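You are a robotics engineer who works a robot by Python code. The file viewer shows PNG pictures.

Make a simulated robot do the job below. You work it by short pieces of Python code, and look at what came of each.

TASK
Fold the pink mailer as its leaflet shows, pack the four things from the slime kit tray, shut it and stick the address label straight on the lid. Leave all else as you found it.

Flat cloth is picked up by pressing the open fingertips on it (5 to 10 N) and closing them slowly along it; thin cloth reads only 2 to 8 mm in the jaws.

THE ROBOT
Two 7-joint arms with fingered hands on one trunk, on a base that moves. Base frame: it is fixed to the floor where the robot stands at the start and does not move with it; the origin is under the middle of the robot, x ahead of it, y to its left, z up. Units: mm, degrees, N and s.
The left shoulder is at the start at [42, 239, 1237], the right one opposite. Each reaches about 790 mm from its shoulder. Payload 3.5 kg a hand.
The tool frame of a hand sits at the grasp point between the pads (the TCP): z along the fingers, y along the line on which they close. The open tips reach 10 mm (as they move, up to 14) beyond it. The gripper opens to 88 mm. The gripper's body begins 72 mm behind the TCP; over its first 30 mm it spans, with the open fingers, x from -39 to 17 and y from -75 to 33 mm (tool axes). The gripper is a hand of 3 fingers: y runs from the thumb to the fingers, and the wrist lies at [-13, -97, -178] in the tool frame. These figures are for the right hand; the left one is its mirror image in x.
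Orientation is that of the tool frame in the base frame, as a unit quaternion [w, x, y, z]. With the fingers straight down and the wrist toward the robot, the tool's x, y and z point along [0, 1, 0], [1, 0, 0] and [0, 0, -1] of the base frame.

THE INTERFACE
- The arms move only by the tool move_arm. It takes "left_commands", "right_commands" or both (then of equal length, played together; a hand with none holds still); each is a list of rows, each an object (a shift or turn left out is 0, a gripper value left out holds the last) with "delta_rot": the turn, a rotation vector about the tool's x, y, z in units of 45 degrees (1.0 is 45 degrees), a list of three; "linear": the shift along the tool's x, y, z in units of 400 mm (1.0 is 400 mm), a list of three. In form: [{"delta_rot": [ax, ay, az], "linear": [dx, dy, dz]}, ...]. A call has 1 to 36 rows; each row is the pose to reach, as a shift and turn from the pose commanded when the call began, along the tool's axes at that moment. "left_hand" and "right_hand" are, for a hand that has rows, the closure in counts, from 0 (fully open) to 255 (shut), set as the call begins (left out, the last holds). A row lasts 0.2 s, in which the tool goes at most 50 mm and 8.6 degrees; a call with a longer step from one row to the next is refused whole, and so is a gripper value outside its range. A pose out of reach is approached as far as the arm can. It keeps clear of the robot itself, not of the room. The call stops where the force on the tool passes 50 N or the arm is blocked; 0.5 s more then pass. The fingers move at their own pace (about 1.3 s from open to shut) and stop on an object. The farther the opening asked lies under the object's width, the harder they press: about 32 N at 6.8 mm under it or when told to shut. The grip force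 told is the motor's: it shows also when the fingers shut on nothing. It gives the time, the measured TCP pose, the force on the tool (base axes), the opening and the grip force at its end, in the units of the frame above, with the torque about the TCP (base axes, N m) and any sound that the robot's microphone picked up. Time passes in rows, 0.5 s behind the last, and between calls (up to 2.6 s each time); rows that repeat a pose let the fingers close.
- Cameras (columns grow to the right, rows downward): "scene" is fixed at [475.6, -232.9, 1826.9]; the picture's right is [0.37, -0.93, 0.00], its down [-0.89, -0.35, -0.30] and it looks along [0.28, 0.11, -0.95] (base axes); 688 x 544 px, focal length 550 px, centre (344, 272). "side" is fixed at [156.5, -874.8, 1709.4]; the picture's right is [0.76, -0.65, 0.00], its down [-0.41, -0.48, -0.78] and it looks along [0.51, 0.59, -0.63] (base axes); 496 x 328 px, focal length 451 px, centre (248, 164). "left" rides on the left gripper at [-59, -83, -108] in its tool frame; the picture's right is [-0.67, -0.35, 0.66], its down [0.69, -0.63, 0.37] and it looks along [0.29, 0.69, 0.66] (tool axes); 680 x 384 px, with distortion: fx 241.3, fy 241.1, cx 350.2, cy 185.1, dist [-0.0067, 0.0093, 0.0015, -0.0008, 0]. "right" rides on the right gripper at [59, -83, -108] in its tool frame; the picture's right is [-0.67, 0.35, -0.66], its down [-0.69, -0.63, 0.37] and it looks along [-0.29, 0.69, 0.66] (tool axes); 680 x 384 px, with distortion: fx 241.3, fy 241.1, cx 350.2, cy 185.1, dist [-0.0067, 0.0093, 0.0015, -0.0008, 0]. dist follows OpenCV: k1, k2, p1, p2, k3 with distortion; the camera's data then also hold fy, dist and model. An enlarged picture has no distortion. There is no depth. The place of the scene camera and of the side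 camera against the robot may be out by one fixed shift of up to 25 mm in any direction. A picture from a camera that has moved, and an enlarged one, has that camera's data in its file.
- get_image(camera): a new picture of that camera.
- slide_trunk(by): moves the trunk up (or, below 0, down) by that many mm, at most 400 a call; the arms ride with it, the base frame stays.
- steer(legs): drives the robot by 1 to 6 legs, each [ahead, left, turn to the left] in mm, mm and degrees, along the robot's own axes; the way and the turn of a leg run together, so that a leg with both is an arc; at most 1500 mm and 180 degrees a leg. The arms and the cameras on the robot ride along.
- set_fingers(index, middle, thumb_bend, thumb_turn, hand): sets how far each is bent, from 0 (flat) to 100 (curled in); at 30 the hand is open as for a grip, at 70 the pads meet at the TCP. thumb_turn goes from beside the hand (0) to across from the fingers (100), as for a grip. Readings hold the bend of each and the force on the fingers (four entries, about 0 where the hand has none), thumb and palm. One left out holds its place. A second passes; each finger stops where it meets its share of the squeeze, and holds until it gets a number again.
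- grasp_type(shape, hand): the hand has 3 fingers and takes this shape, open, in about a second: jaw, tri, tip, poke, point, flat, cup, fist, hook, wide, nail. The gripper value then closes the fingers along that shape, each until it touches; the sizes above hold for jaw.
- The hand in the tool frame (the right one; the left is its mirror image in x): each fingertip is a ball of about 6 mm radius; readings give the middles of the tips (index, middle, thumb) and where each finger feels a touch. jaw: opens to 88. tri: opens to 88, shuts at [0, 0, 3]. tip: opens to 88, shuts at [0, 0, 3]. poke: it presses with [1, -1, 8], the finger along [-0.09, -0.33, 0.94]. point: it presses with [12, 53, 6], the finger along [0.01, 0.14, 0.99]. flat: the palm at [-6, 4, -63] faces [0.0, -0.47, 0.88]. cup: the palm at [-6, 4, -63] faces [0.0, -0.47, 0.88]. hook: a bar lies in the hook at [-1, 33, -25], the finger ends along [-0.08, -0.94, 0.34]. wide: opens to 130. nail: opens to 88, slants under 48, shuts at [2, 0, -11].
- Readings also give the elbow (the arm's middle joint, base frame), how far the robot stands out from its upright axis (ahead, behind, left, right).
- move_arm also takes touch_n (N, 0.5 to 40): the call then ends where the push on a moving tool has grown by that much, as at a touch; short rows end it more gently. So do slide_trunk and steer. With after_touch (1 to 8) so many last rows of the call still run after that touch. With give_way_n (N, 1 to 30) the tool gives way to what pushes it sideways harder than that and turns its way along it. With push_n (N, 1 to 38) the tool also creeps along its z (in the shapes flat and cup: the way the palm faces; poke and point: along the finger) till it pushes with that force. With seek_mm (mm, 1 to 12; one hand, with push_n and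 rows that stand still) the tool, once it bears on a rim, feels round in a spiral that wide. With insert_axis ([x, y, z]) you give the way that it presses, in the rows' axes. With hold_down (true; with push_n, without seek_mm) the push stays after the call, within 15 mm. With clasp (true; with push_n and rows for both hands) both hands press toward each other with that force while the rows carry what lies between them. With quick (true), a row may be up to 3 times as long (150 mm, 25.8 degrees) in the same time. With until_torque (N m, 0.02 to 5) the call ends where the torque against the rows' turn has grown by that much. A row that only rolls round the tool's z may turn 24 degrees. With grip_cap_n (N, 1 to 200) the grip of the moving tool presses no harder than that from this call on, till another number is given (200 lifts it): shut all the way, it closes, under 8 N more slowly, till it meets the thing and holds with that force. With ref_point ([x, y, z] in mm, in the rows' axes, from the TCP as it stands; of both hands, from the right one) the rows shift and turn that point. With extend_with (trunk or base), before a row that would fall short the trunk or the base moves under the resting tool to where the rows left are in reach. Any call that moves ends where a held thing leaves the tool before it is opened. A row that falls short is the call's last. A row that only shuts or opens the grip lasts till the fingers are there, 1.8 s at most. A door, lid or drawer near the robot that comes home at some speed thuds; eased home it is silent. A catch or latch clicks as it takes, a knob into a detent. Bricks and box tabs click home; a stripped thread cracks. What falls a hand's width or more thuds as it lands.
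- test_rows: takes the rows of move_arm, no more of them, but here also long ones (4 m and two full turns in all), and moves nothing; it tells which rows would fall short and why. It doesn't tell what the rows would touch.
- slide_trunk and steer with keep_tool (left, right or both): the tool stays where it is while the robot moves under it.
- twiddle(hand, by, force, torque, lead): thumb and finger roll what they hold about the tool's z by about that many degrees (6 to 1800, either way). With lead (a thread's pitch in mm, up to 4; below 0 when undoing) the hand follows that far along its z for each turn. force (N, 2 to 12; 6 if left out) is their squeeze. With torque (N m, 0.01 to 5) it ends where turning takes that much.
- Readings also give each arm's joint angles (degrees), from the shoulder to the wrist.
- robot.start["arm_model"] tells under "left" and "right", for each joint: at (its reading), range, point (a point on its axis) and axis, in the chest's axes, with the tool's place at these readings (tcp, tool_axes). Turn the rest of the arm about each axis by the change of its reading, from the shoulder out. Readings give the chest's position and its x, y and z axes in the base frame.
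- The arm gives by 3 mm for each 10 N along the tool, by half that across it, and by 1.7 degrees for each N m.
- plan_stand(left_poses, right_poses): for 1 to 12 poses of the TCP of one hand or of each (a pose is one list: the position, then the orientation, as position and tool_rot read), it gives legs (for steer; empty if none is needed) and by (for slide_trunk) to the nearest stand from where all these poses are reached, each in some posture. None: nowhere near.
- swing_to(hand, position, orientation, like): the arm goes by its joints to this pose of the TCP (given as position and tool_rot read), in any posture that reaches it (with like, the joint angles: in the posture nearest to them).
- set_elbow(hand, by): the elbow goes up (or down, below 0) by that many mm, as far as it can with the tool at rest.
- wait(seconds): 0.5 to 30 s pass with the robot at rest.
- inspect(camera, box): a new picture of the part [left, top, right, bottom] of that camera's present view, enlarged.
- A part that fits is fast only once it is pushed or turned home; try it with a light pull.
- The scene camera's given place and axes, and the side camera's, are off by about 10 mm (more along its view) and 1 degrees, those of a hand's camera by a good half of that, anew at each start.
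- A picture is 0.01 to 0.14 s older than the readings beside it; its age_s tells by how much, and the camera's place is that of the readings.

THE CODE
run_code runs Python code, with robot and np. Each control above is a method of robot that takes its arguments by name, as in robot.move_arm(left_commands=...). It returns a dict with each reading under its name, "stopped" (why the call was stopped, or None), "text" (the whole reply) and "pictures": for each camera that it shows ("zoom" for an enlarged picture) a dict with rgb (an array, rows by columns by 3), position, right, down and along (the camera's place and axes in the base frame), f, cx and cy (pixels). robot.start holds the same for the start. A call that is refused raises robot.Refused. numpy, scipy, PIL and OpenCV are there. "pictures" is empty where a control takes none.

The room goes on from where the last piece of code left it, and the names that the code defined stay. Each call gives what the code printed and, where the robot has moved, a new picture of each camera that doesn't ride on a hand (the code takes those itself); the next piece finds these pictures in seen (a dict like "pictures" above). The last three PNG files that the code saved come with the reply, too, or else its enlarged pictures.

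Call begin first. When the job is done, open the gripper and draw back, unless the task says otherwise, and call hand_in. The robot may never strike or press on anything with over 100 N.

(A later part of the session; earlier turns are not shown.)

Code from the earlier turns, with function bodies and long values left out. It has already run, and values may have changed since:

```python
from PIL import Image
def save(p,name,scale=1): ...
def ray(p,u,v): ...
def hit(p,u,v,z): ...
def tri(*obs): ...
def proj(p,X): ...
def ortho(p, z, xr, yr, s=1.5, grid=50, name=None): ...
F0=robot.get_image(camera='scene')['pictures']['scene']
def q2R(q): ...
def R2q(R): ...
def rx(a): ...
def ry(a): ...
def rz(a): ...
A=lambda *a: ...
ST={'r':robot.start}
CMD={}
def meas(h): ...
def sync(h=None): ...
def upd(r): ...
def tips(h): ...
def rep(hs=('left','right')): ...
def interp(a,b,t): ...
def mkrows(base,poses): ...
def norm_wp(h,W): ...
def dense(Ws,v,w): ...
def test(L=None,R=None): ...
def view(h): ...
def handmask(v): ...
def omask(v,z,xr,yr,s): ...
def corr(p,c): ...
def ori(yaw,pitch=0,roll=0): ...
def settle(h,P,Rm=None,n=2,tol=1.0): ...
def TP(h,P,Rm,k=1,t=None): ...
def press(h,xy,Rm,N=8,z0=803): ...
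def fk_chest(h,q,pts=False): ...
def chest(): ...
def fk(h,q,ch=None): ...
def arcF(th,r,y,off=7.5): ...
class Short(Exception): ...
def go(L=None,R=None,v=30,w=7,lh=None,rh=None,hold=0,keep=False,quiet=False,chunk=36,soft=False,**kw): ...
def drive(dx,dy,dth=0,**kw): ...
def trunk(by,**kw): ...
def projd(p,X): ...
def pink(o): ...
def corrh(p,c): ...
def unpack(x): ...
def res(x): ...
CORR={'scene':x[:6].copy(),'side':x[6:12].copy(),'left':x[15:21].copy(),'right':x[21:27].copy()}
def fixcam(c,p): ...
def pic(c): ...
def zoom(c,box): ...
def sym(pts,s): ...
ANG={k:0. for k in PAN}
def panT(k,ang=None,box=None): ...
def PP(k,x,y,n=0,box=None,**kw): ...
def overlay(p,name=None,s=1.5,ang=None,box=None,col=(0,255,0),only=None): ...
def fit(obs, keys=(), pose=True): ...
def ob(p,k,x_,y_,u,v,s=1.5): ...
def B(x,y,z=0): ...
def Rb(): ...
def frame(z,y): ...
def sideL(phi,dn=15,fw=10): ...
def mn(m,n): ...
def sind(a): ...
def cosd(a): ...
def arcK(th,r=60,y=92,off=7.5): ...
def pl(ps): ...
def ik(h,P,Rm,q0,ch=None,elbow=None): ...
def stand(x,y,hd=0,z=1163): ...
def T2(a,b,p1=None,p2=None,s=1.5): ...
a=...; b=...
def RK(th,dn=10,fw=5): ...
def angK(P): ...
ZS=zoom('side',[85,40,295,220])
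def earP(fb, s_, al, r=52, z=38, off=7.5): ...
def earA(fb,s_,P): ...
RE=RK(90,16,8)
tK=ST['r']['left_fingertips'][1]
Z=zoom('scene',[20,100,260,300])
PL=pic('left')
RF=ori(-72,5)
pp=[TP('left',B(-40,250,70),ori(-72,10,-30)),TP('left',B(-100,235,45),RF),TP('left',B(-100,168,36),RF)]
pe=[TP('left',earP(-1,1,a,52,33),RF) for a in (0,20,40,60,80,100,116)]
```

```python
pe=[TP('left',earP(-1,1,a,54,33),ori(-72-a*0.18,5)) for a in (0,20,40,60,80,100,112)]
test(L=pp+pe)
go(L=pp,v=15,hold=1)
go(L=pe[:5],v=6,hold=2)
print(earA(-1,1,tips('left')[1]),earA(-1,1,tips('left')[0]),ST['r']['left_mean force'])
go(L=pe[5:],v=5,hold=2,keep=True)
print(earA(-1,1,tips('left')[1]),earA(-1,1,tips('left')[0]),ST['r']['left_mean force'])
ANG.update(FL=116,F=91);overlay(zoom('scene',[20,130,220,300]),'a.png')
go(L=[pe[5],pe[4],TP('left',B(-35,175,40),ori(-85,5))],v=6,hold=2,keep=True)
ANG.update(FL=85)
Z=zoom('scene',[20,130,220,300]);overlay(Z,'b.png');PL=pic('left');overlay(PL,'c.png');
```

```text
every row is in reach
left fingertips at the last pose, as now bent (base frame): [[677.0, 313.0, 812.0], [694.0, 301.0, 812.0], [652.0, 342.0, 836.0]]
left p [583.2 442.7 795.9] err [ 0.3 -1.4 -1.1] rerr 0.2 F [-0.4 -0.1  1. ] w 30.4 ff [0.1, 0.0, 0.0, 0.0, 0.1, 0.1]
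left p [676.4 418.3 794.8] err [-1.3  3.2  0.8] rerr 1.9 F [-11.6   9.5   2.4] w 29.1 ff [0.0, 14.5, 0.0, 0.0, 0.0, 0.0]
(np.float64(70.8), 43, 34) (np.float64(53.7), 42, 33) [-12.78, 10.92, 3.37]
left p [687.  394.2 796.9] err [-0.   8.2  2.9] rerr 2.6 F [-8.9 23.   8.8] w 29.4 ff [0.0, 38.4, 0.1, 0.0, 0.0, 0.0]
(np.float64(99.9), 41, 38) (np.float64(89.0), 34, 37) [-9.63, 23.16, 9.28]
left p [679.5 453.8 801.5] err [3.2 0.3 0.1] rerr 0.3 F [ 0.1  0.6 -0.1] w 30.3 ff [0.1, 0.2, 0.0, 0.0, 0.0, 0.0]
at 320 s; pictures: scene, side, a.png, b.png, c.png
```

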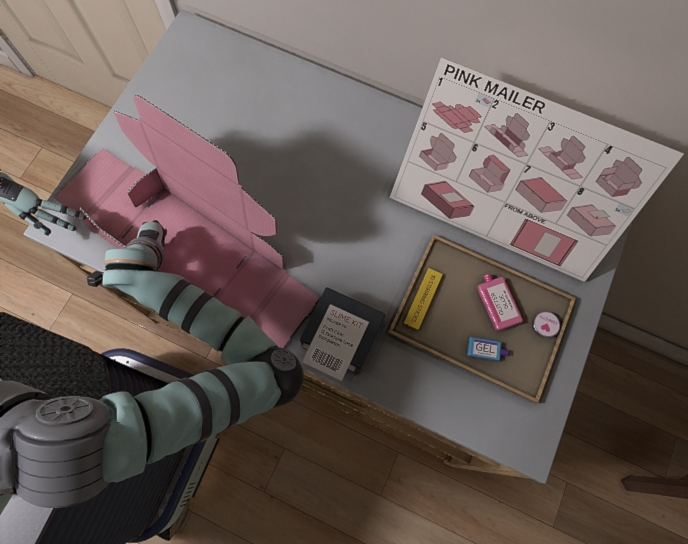

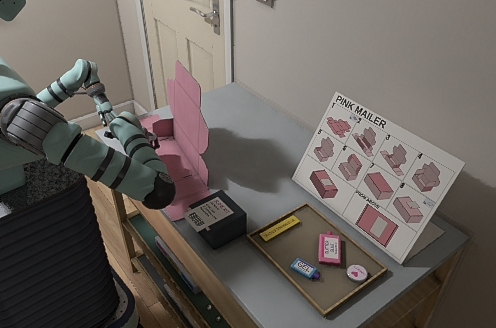

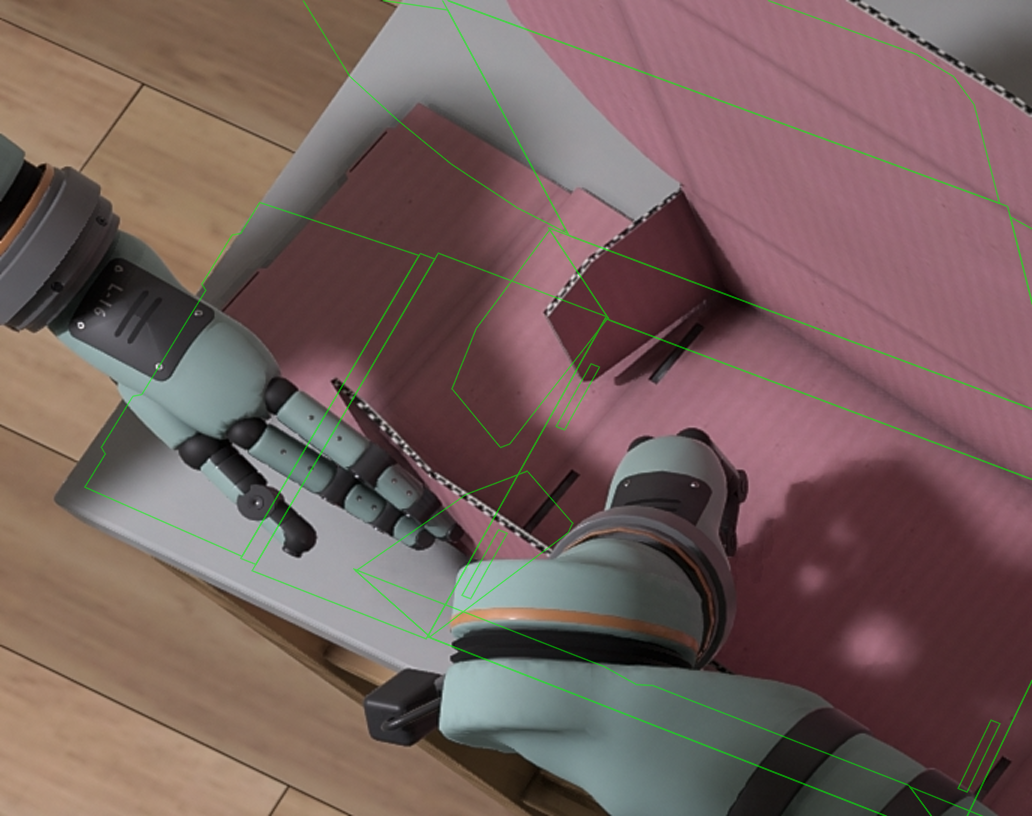

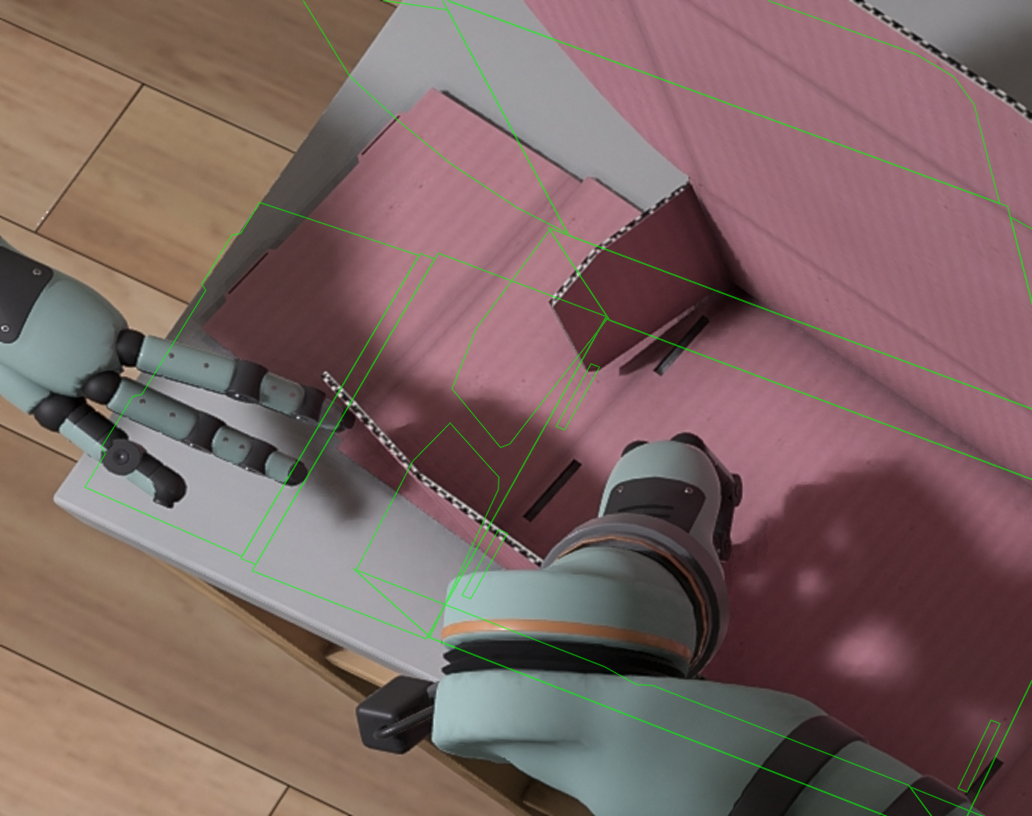

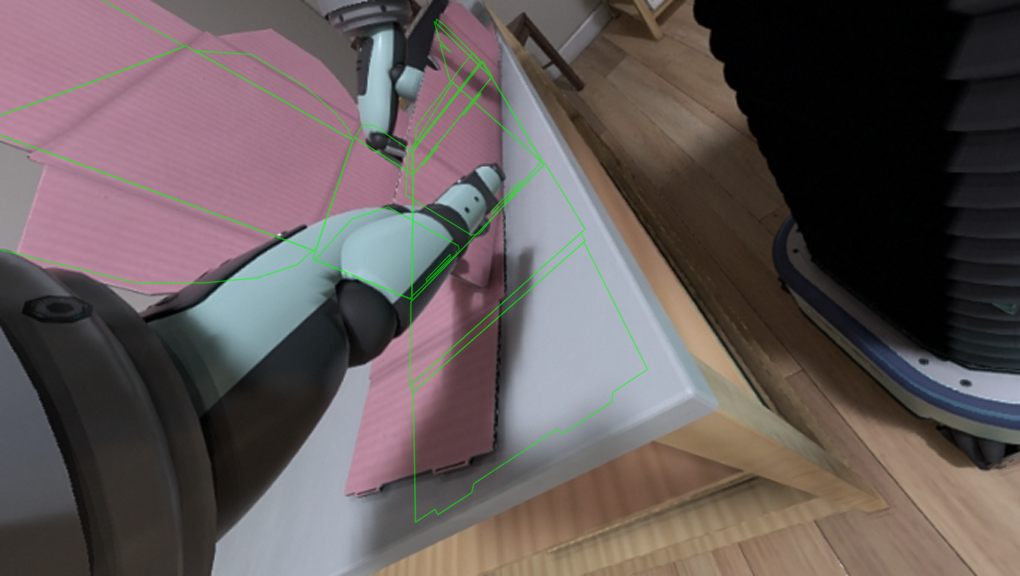

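```python
sync()
go(L=[TP('left',A(660,430,850),ori(-80,5)),TP('left',A(680,480,920),ori(-60,0))],v=15,quiet=True)
p=meas('right')[0]
go(R=[p+A(2,0,30),p+A(0,0,110)],v=15)
go(R=(A(620,60,960),ori(20)))
Z=zoom('scene',[20,70,400,390]);save(Z,'a.png',1.5)
F1=pic('scene');F0c=corr(F0,CORR['scene'])
a=np.asarray(F0['rgb'])[270:400,280:420];b=np.asarray(F1['rgb'])[270:400,280:420]
Image.fromarray(np.hstack([a,b,(a//2+b//2)]).astype(np.uint8)).resize((1260,390),Image.LANCZOS).save('b.png')
save(pic('right'),'c.png',1.5)
```

```text
right p [705.5 222.2 892.5] err [  1.6  -0.1 -10.3] rerr 0.8 F [-0.1 -0.8  0.3] w 0.0 ff [0.1, 0.0, 0.0, 0.0, 0.0, 0.1]
TXT: ['right hand out of reach, approached as far as the arm can: row 3 (row 3: joint 4 at its end (1 is at the shoulder); short by 25.0 mm and 0.0 degrees)']
right p [677.9 172.8 914.6] err [ 57.9 112.8 -45.4] rerr 1.2 F [ 0.7 -0.1  1.1] w 0.0 ff [0.0, 0.0, 0.1, 0.0, 0.0, 0.0]
Traceback (most recent call last):
  File "code50", line 6, in <module>
    go(R=(A(620,60,960),ori(20)))
    ~~^^^^^^^^^^^^^^^^^^^^^^^^^^^
  File "code27", line 26, in go
    if short and not soft: raise Short('fell short')
                           ^^^^^^^^^^^^^^^^^^^^^^^^^
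Short: fell short
at 326 s; pictures: scene, side
```

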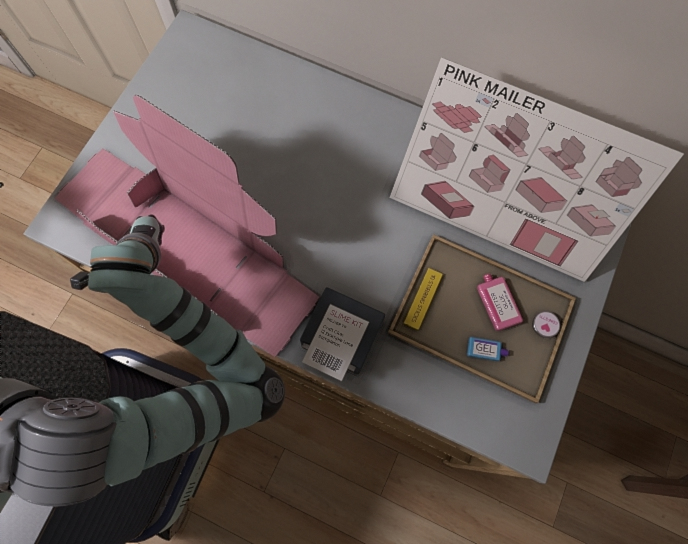

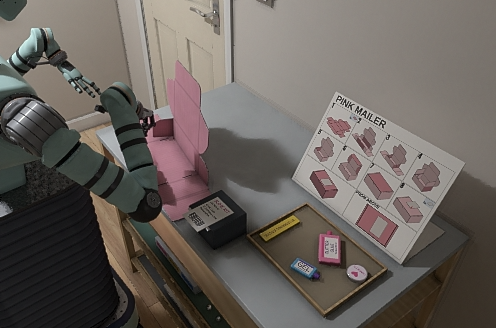

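```python
trunk(30); drive(-100,-80)
go(R=(A(640,-20,980),ori(20)),L=(A(620,430,960),ori(-40)))
Z=zoom('scene',[20,70,400,390]);save(Z,'a.png',1.5)
F1=pic('scene')
a=np.asarray(F0['rgb'])[270:400,280:420];b=np.asarray(F1['rgb'])[270:400,280:420]
Image.fromarray(np.hstack([a,b,(a//2+b//2)]).astype(np.uint8)).resize((1260,390),Image.LANCZOS).save('b.png')
PL=pic('left');PR=pic('right')
Image.fromarray(np.vstack([PL['rgb'],PR['rgb']]).astype(np.uint8)).save('c.png')
```

```text
[308.2, 301.6, 1166.2] None
[196.4, 216.2, -0.4] None [421.0, 245.0, 606.0, 520.0]
left p [619.  432.5 958.7] err [-1.   2.5 -1.3] rerr 0.2 F [ 1.1  0.  -0.6] w 30.3 ff [0.0, 0.1, 0.0, 0.0, 0.1, 0.0]
right p [644.1 -20.  979.6] err [ 4.1  0.  -0.4] rerr 0.2 F [ 0.2 -0.7  0.3] w 0.0 ff [0.0, 0.0, 0.1, 0.0, 0.1, 0.1]
at 331 s; pictures: scene, side, a.png, b.png, c.png
```

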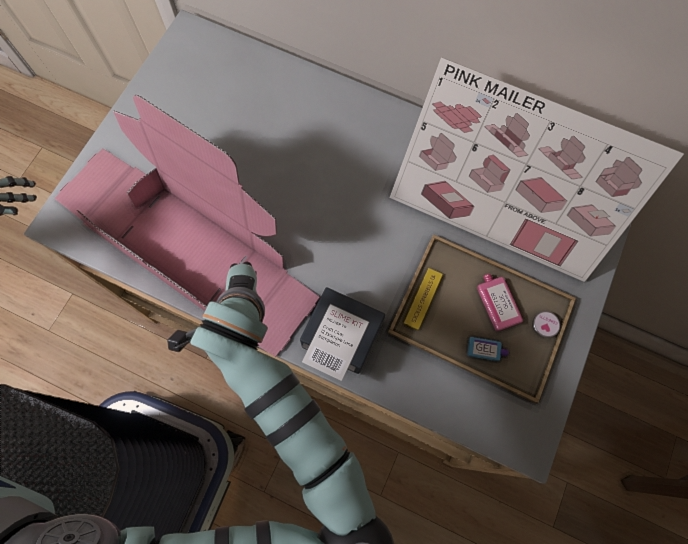

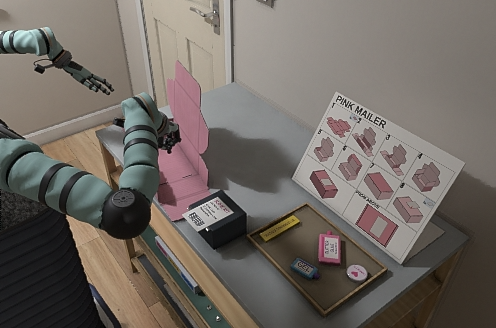

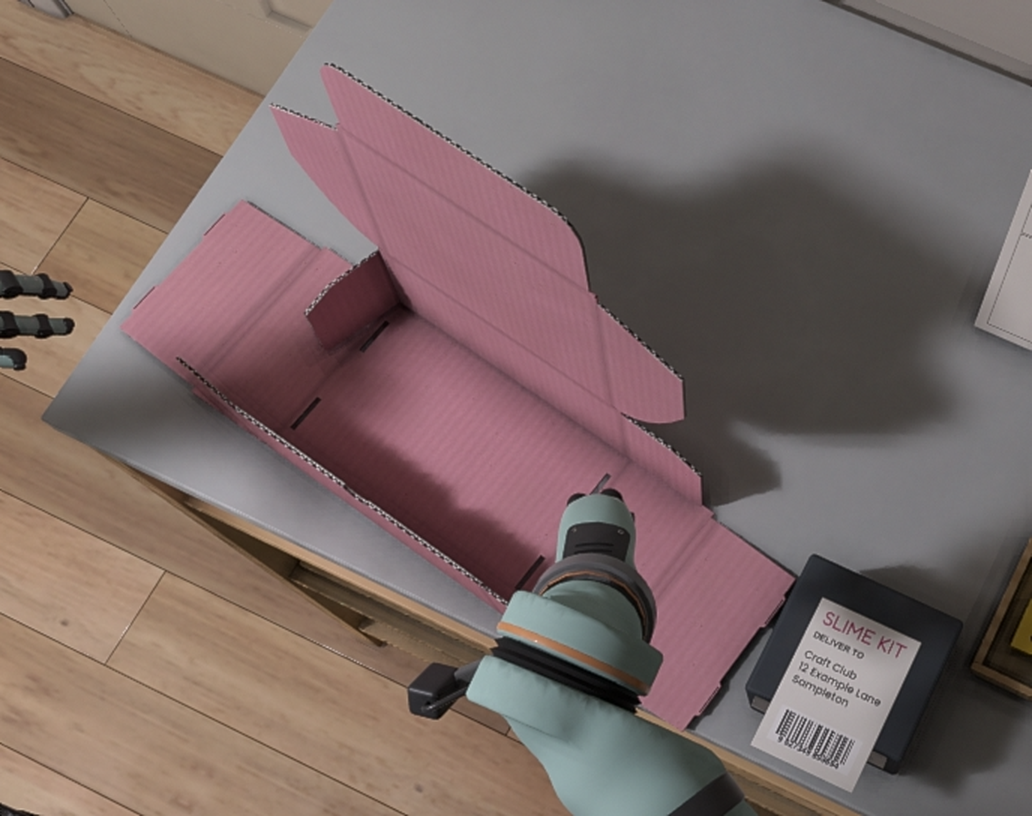

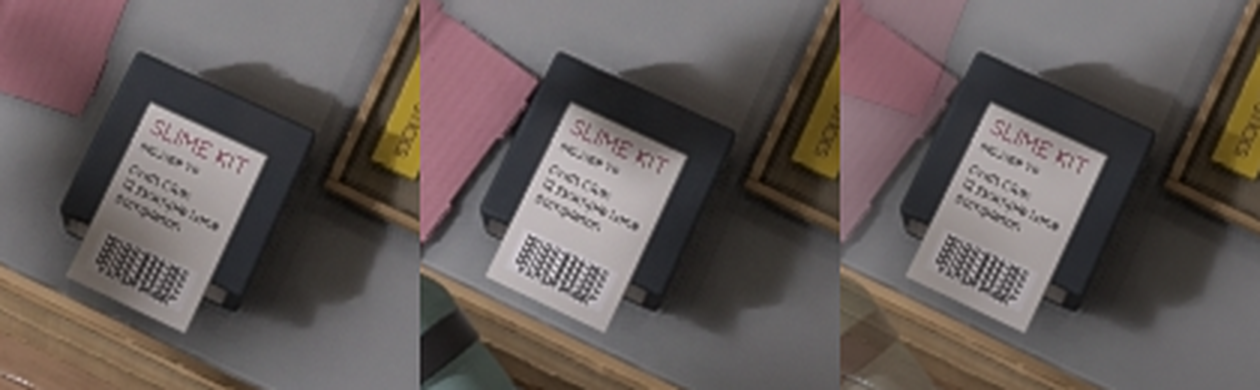

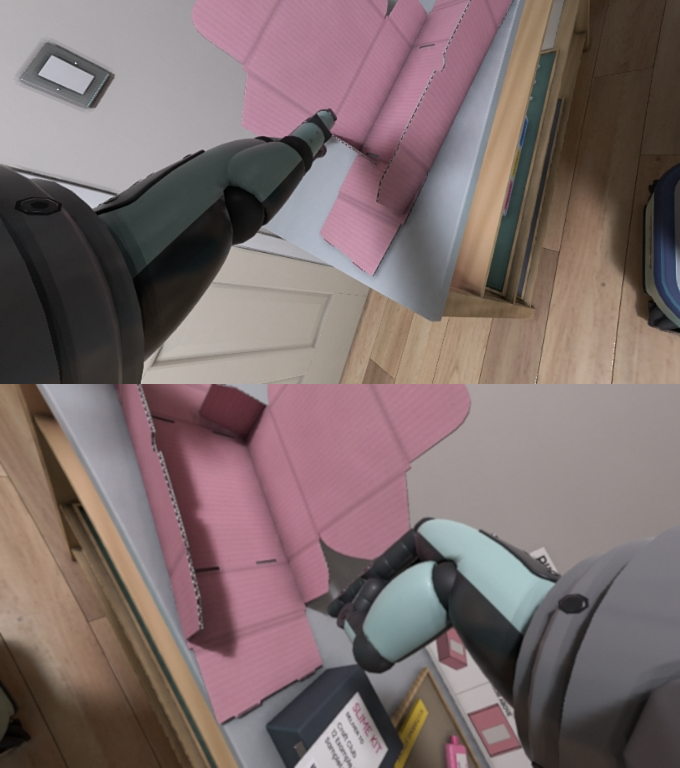

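```python
ANG.update(F=97,FL=5);BOX={'c':A(725,195),'yaw':-13}
fit([ob(Z,'base',40.5,111.7,374,336),ob(Z,'base',-40.5,111.7,305,413),ob(Z,'IL',-71,280,122,327),ob(Z,'IL',71,280,246,201),ob(Z,'IR',-71,-280,684,729),ob(Z,'FL',-137,188,178,358),ob(Z,'F',-155,10,345,485),ob(Z,'KL',138,188,305,313),ob(Z,'WL',275,177,271,104),ob(Z,'WR',275,-177,683,379),ob(Z,'KR',138,-188,700,474)],['F','FL','KL','K','lid'])
overlay(Z,'a.png');overlay(PR,'b.png');
```

```text
box [730.  183.8] yaw -13.5 {'F': np.float64(91.3), 'FL': np.float64(5.3), 'KL': np.float64(78.4), 'K': np.float64(85.4), 'lid': np.float64(-1.0)} res [ 1.6 -0.1  2.  -0.4 -1.   0.5 -2.2 -1.   0.3  1.8 -1.3 -1.5  0.   0.1 -0.2  0.2 -1.5 -1.4  0.9  0.5  1.8  1.1]
at 331 s; pictures: a.png, b.png
```

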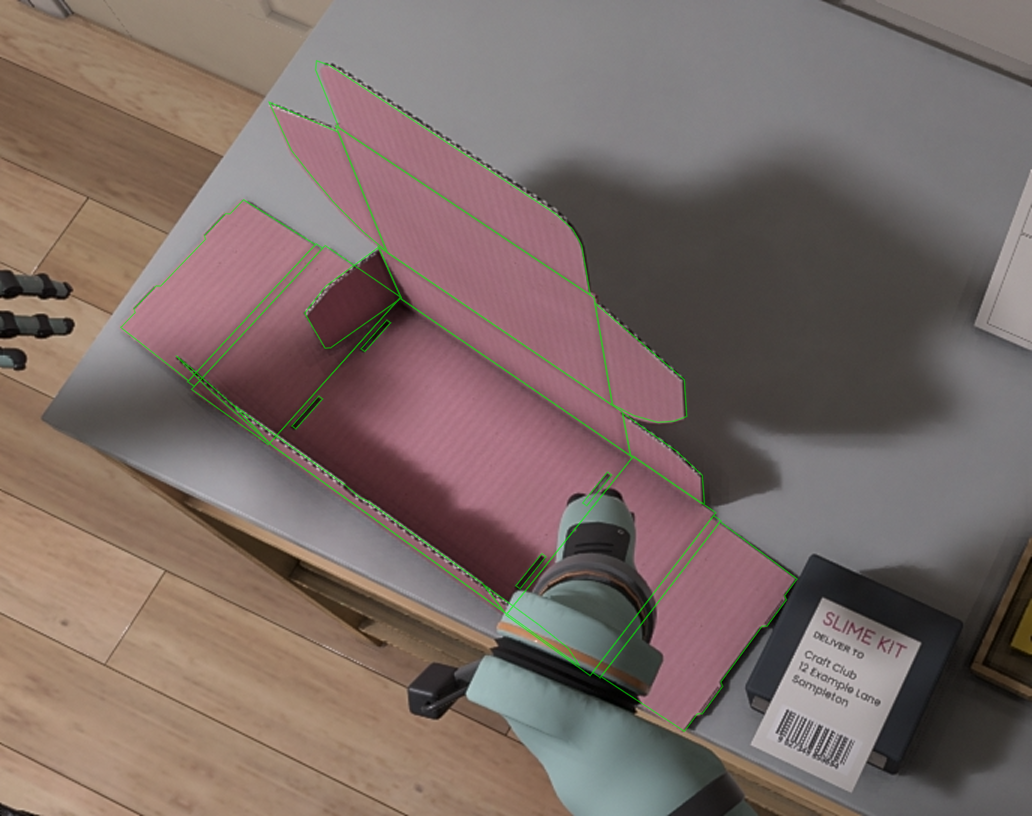

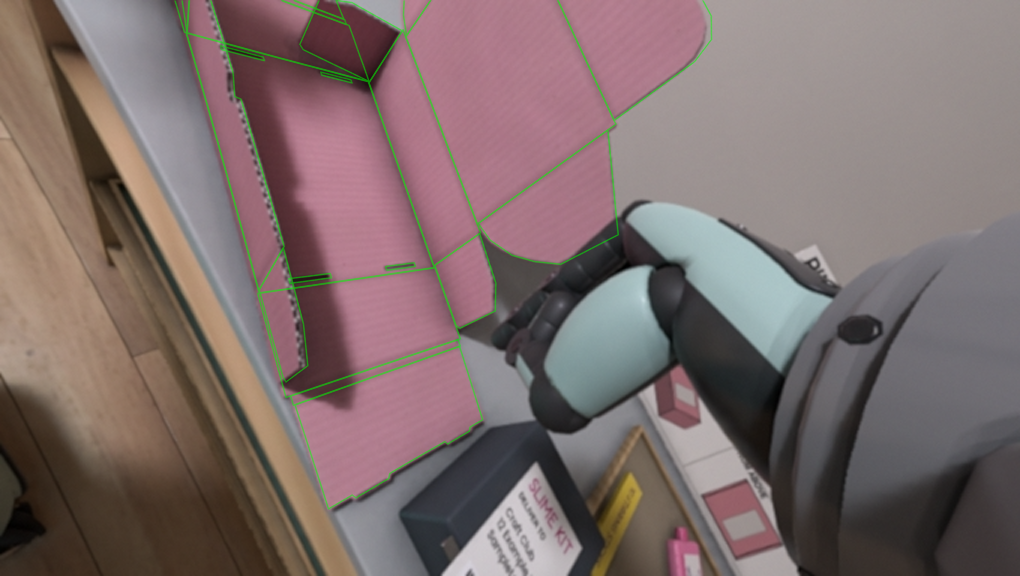

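```python
print(tri((PR,540/1.5,424/1.5),(Z,815/1.5,557/1.5)))
upd(robot.grasp_type(shape='jaw',hand='right'))
G=PP('F',-131,40);RG=ori(BOX['yaw'],-2)
go(R=[(G+A(2,0,90),RG)],rh=100,hold=2)
go(R=[(G+A(2,0,50),RG)],hold=1,v=15);settle('right',G+A(2,0,50),RG,1)
overlay(pic('right'),'a.png');
```

```text
(array([ 735.9, -119.2,  850.2]), [0.42506937831224967, 0.4250693783121492])
right p [666.5 242.  923.5] err [-1.1  1.7 -0.5] rerr 0.2 F [-0.4  0.2 -0.2] w 55.0 ff [0.0, 0.0, 0.1, 0.0, 0.0, 0.0]
right p [665.9 241.8 881.7] err [-1.7  1.5 -2.3] rerr 0.3 F [-1.2 -0.4  0.7] w 55.0 ff [0.0, 0.0, 0.0, 0.0, 0.1, 0.0]
at 337 s; pictures: scene, side, a.png
```

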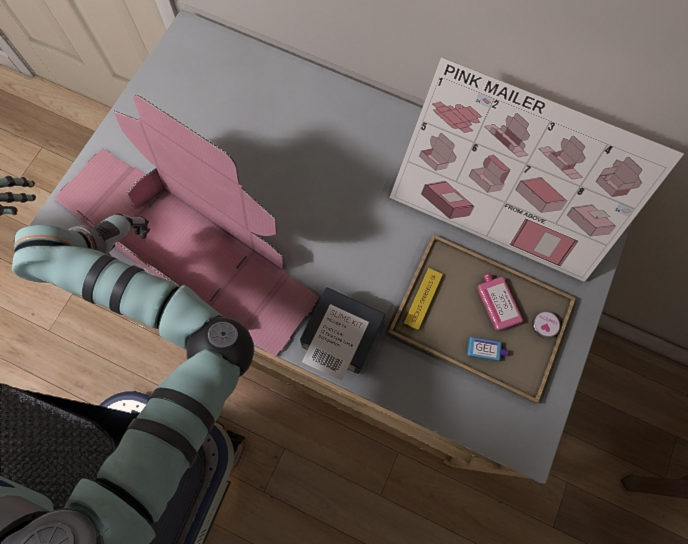

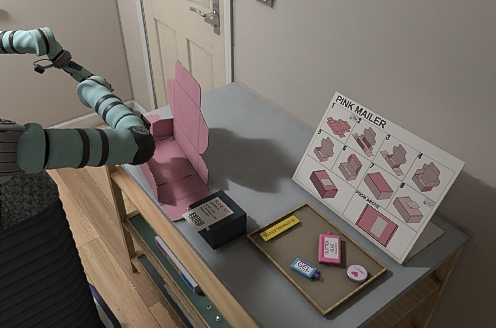

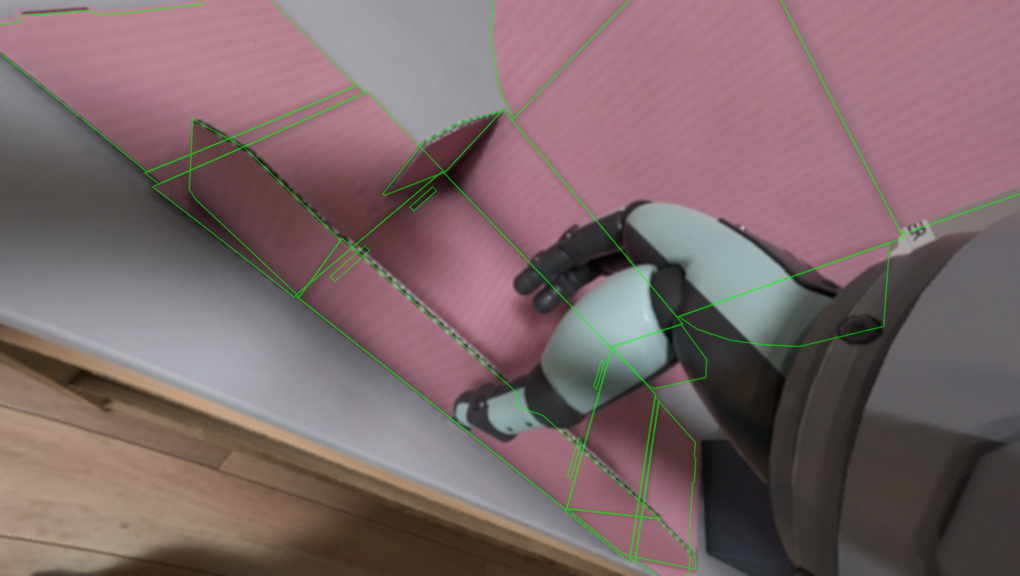

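```python
G=PP('F',-131,40)+A(1,0,0)
go(R=(G,RG),v=10,hold=1);settle('right',G,RG,1)
go(R=(G,RG),rh=255,grip_cap_n=28,hold=9)
old=dict(BOX)
g0=CMD['right'];rel=rz(-old['yaw'])@(g0[0]-A(*old['c'],0))
def carry(c,yaw,dz=0,dp=0): return (A(*c,dz)+rz(yaw)@rel, rz(yaw)@ry(-dp)@rz(-old['yaw'])@g0[1])
go(R=[carry((730,215),-11,4),carry((725,255),0,4),carry((725,255),0,0.5,5)],v=8,w=2,hold=2,keep=True)
BOX={'c':A(728,255),'yaw':0};ANG.update(F=88)
overlay(pic('right'),'a.png');overlay(pic('left'),'b.png');Z=zoom('scene',[0,70,340,340]);overlay(Z,'c.png');
```

```text
right p [666.6 237.9 835.3] err [-0.  -2.4  1.3] rerr 0.2 F [-0.3  0.1 -0.4] w 55.0 ff [0.0, 0.0, 0.0, 0.0, 0.1, 0.0]
right p [665.7 239.5 833.8] err [-0.9 -0.8 -0.2] rerr 0.3 F [-0.6 -0.4 -0.1] w 0.0 ff [16.4, 7.2, 0.0, 0.0, 23.4, 0.0]
right p [652.2 296.2 834.4] err [ 2.   1.  -0.1] rerr 0.4 F [ 0.4 -0.2 -0.5] w 0.0 ff [18.6, 9.0, 0.0, 0.0, 27.8, 0.0]
at 345 s; pictures: scene, side, a.png, b.png, c.png
```

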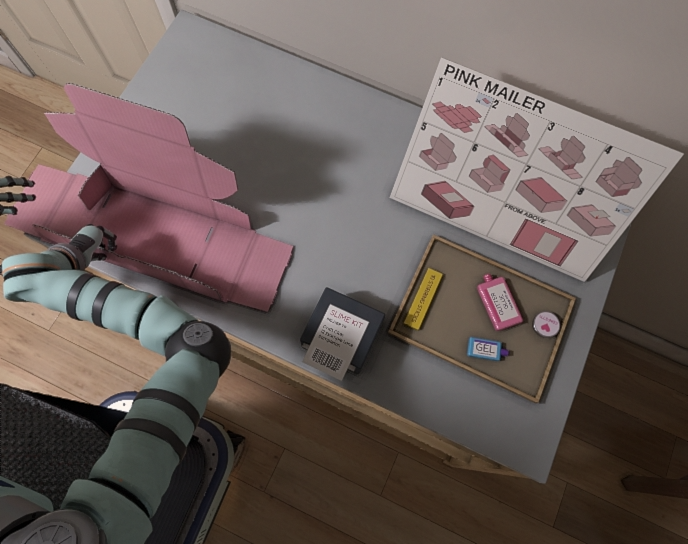

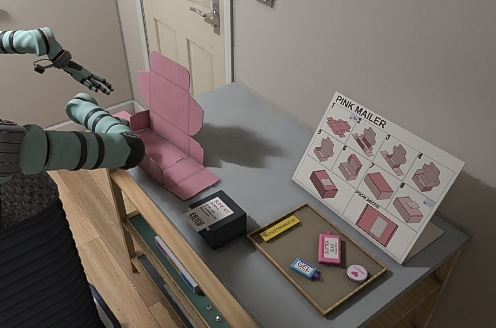

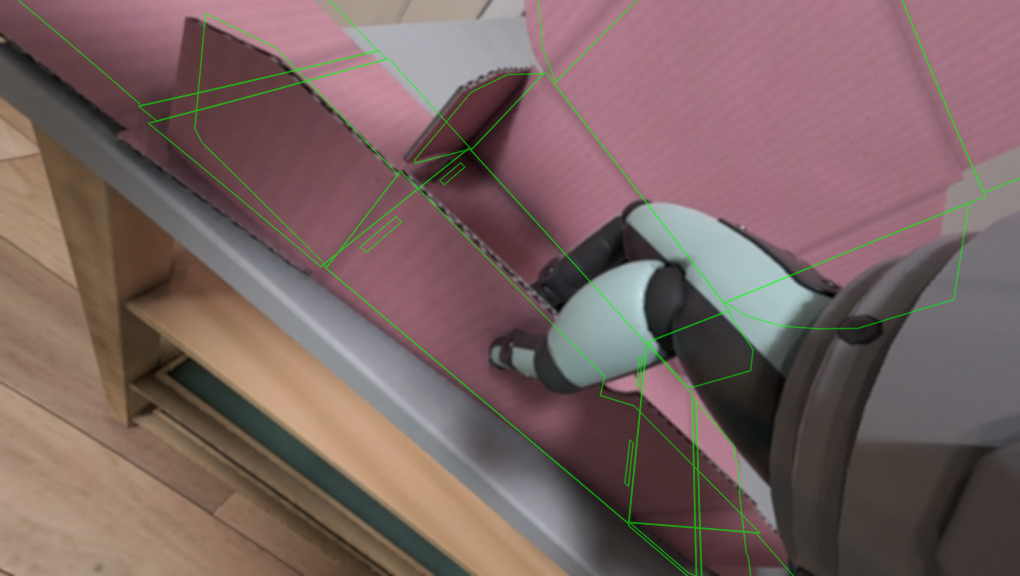

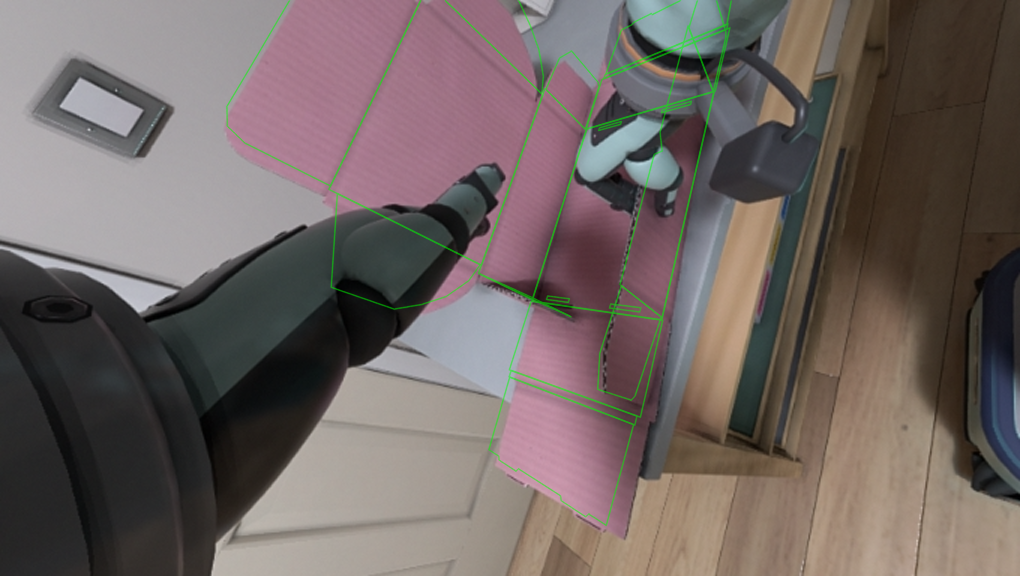

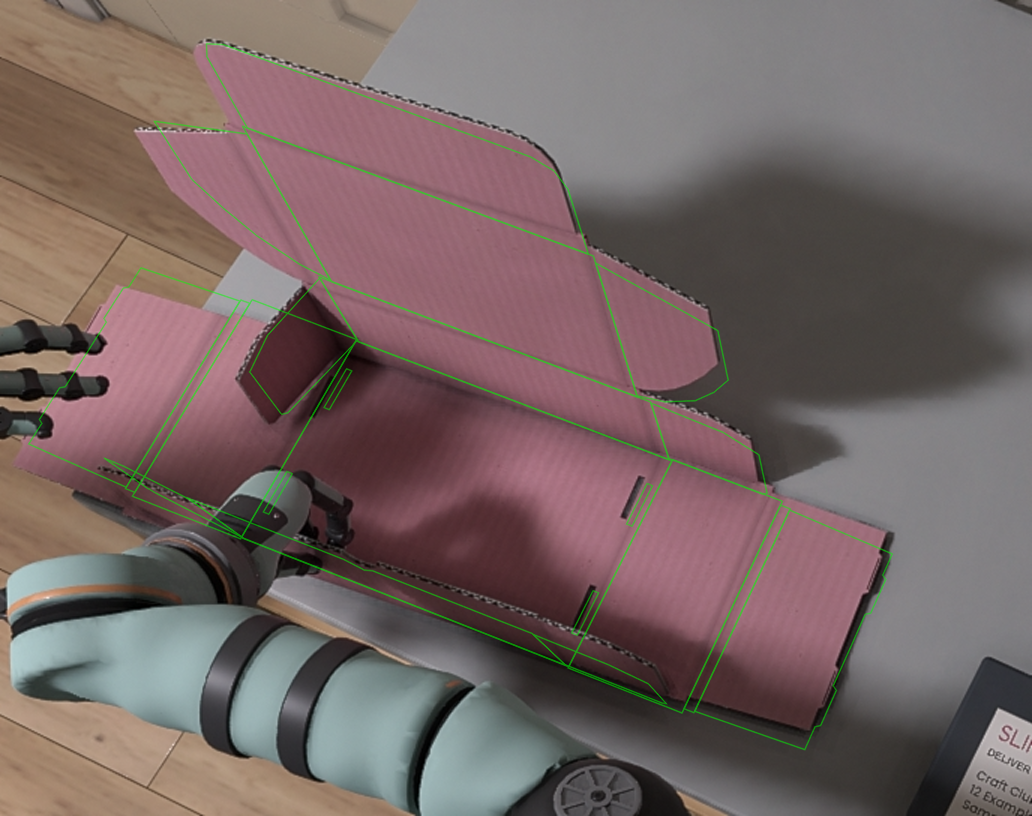

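```python
fit([ob(Z,'base',40.5,-111.7,635,497),ob(Z,'IL',-71,280,15,466),ob(Z,'IL',71,280,117,286),ob(Z,'IR',-71,-280,812,729),ob(Z,'IR',71,-280,886,533),ob(Z,'FL',-137,188,98,468),ob(Z,'F',-155,-10,377,564),ob(Z,'KL',138,188,237,378),ob(Z,'WL',275,177,135,130),ob(Z,'WR',275,-177,708,308),ob(Z,'KR',138,-188,752,438)],['F','FL','KL','K','lid'])
go(R=(CMD['right'][0]+A(-4,0,0),CMD['right'][1]),v=2,hold=1,keep=True);BOX['c']=BOX['c']+A(-2,0)
RF=ori(-72,5)
pp=[TP('left',B(-105,240,90),RF),TP('left',B(-100,172,30),RF)]
pe=[TP('left',earP(-1,1,a,56,26),ori(-72-a*0.18,5)) for a in (0,20,40,60,80,100,114)]
test(L=pp+pe)
go(L=pp,v=15,hold=1)
go(L=pe[:3],v=4,touch_n=5)
print(earA(-1,1,tips('left')[1]))
ANG.update(FL=40)
overlay(pic('right'),'a.png');overlay(zoom('scene',[0,70,340,340]),'c.png');
```

```text
box [725.7 259.1] yaw 3.1 {'F': np.float64(92.8), 'FL': np.float64(5.5), 'KL': np.float64(78.9), 'K': np.float64(83.7), 'lid': np.float64(0.1)} res [-1.2 -0.3 -0.3  0.5  0.6 -0.5  0.1  1.1  1.4 -0.3  0.4  0.3 -0.3 -0.2 -0.2  0.3 -1.6 -1.2  1.2  0.7  0.2 -0.6]
right p [646.3 295.3 834.4] err [ 0.1  0.1 -0.1] rerr 0.4 F [0.3 0.4 0.7] w 0.0 ff [18.6, 7.9, 0.1, 0.0, 26.2, 0.0]
every row is in reach
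left fingertips at the last pose, as now bent (base frame): [[668.0, 367.0, 807.0], [695.0, 360.0, 804.0], [643.0, 397.0, 831.0]]
left p [576.  492.2 793.6] err [ 4.1 -1.1  0.1] rerr 0.4 F [-0.4  0.9  1.3] w 30.3 ff [0.1, 0.1, 0.1, 0.1, 0.0, 0.0]
left p [632.4 494.8 788. ] err [-1.9  2.  -1.5] rerr 0.2 F [-0.9  1.4  1. ] w 30.3 ff [0.0, 0.9, 0.1, 0.0, 0.1, 0.0]
(np.float64(35.4), 57, 25)
at 354 s; pictures: scene, side, a.png, c.png
```

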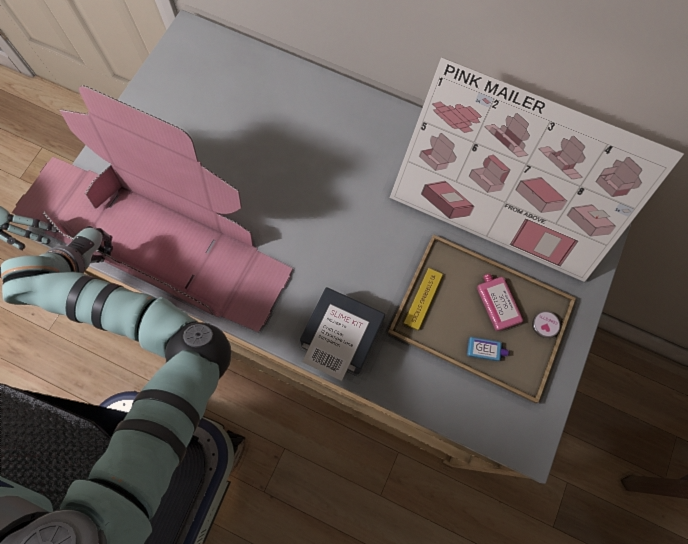

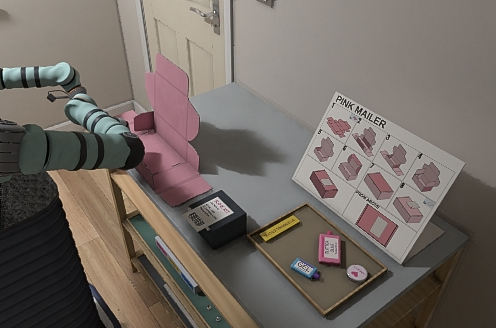

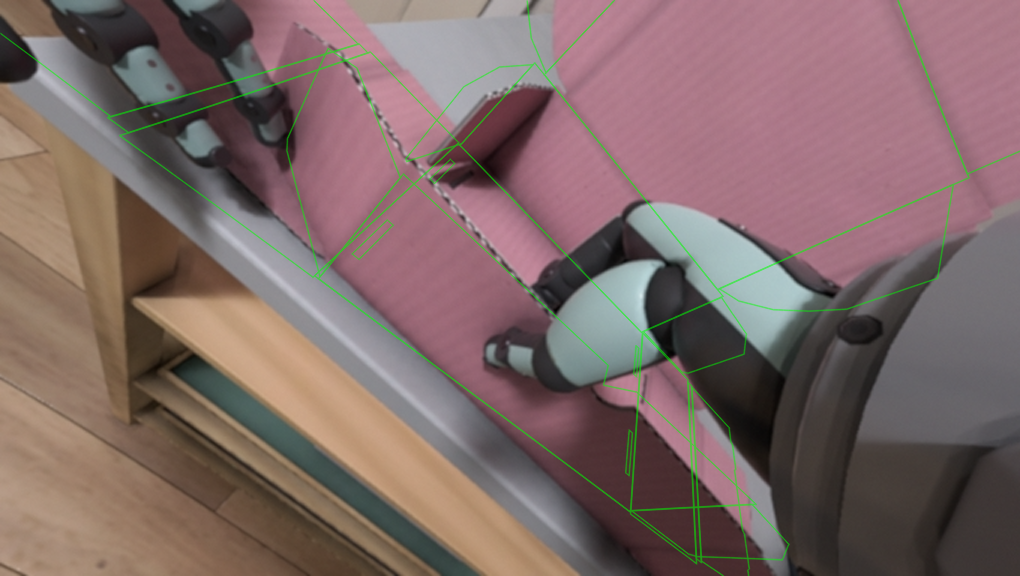

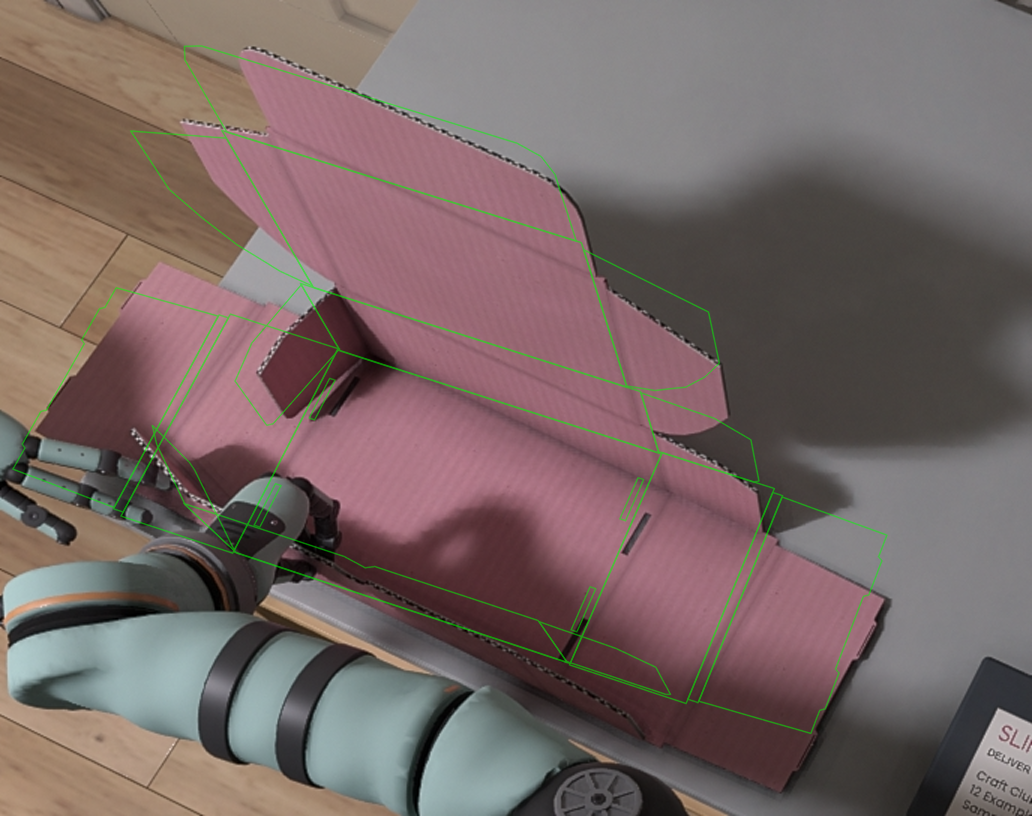

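```python
Z=zoom('scene',[0,70,340,340])
fit([ob(Z,'base',40.5,-111.7,636,533),ob(Z,'IL',-71,280,37,435),ob(Z,'IL',71,280,160,263),ob(Z,'IR',-71,-280,781,791),ob(Z,'IR',71,-280,884,599),ob(Z,'FL',-137,188,133,431),ob(Z,'KL',138,188,259,374),ob(Z,'WL',275,177,181,121),ob(Z,'WR',275,-177,718,363),ob(Z,'KR',138,-188,756,490),ob(Z,'FR',-137,-188,641,735)],['F','FL','KL','K','lid'])
pe=[TP('left',earP(-1,1,a,56,28),ori(-76-a*0.18,5)) for a in (45,60,80,100,114)]
go(L=pe[:3],v=4,touch_n=5,keep=True)
print(earA(-1,1,tips('left')[1]))
ANG.update(FL=80)
overlay(pic('right'),'a.png');Z=zoom('scene',[0,70,340,340]);overlay(Z,'c.png');
```

```text
box [716.8 249.9] yaw -3.8 {'F': np.float64(82.7), 'FL': np.float64(27.4), 'KL': np.float64(79.3), 'K': np.float64(83.3), 'lid': np.float64(-0.2)} res [ 1.2  0.3 -0.6 -0.2 -0.   1.1  2.7  1.   2.2  0.1  0.5  0.7 -0.4  0.6 -1.3 -0.3  3.1  1.   2.3  0.2 -9.2 -4.9]
left p [684.  465.  791.5] err [-1.   3.7  0.7] rerr 0.4 F [ 0.1  1.5 -0.5] w 30.3 ff [0.0, 1.4, 0.0, 0.0, 0.1, 0.0]
(np.float64(74.7), 57, 27)
at 358 s; pictures: scene, side, a.png, c.png
```

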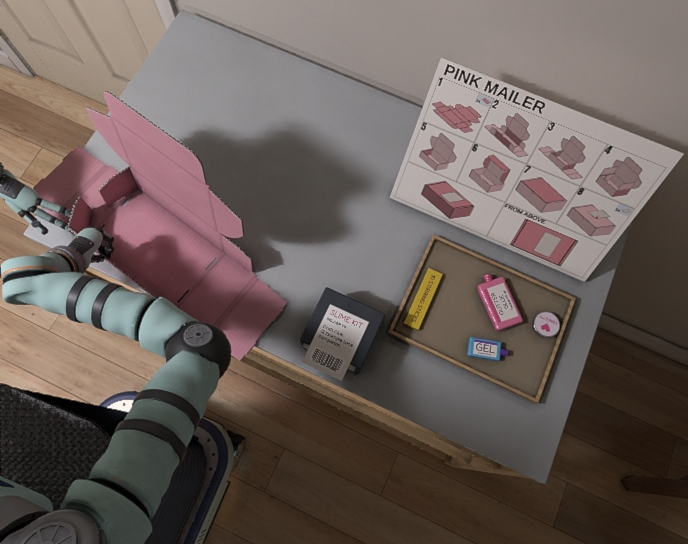

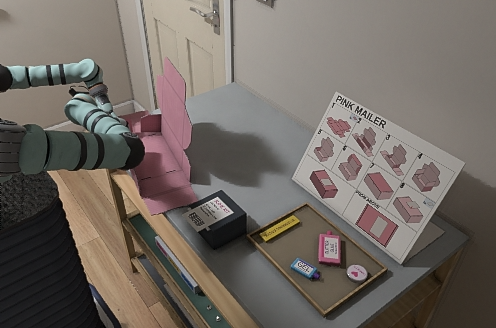

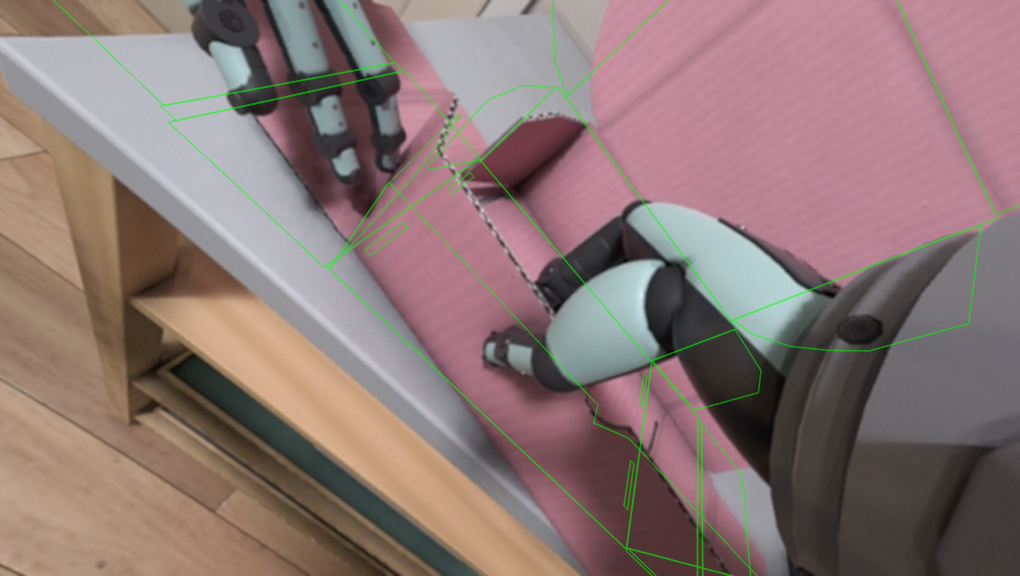

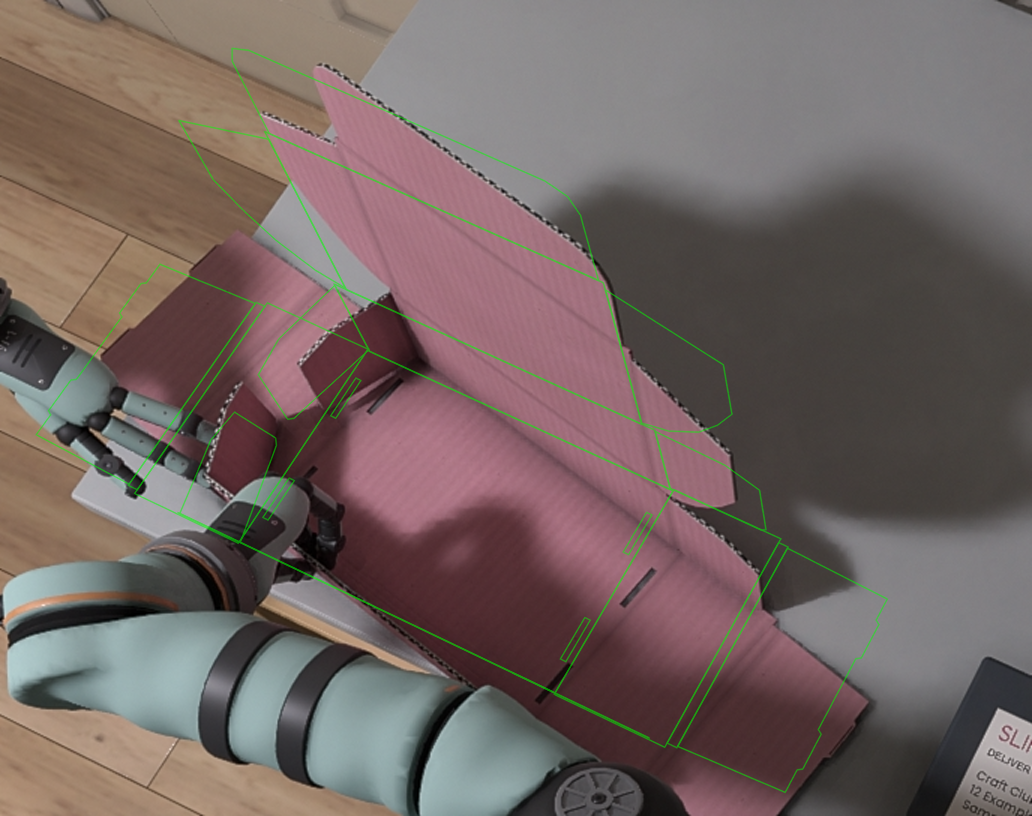

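```python
go(L=[TP('left',tips('left')[1]+A(-25,25,3),ori(-85,5)),TP('left',A(630,490,850),ori(-75,5))],v=8)
go(R=(CMD['right'][0]+A(12,0,2),CMD['right'][1]),v=3,hold=2,keep=True)
Z=zoom('scene',[0,70,340,370]);save(Z,'a.png',1.5)
```

```text
left p [592.7 557.2 834.8] err [-0.5 -1.1 -0.1] rerr 0.3 F [ 0.  -0.2  0.4] w 30.3 ff [0.0, 0.0, 0.0, 0.1, 0.0, 0.0]
right p [658.4 295.4 836.7] err [0.2 0.2 0.2] rerr 0.4 F [-1.   0.4 -0.1] w 0.0 ff [19.0, 8.0, 0.0, 0.0, 27.0, 0.1]
at 364 s; pictures: scene, side, a.png
```

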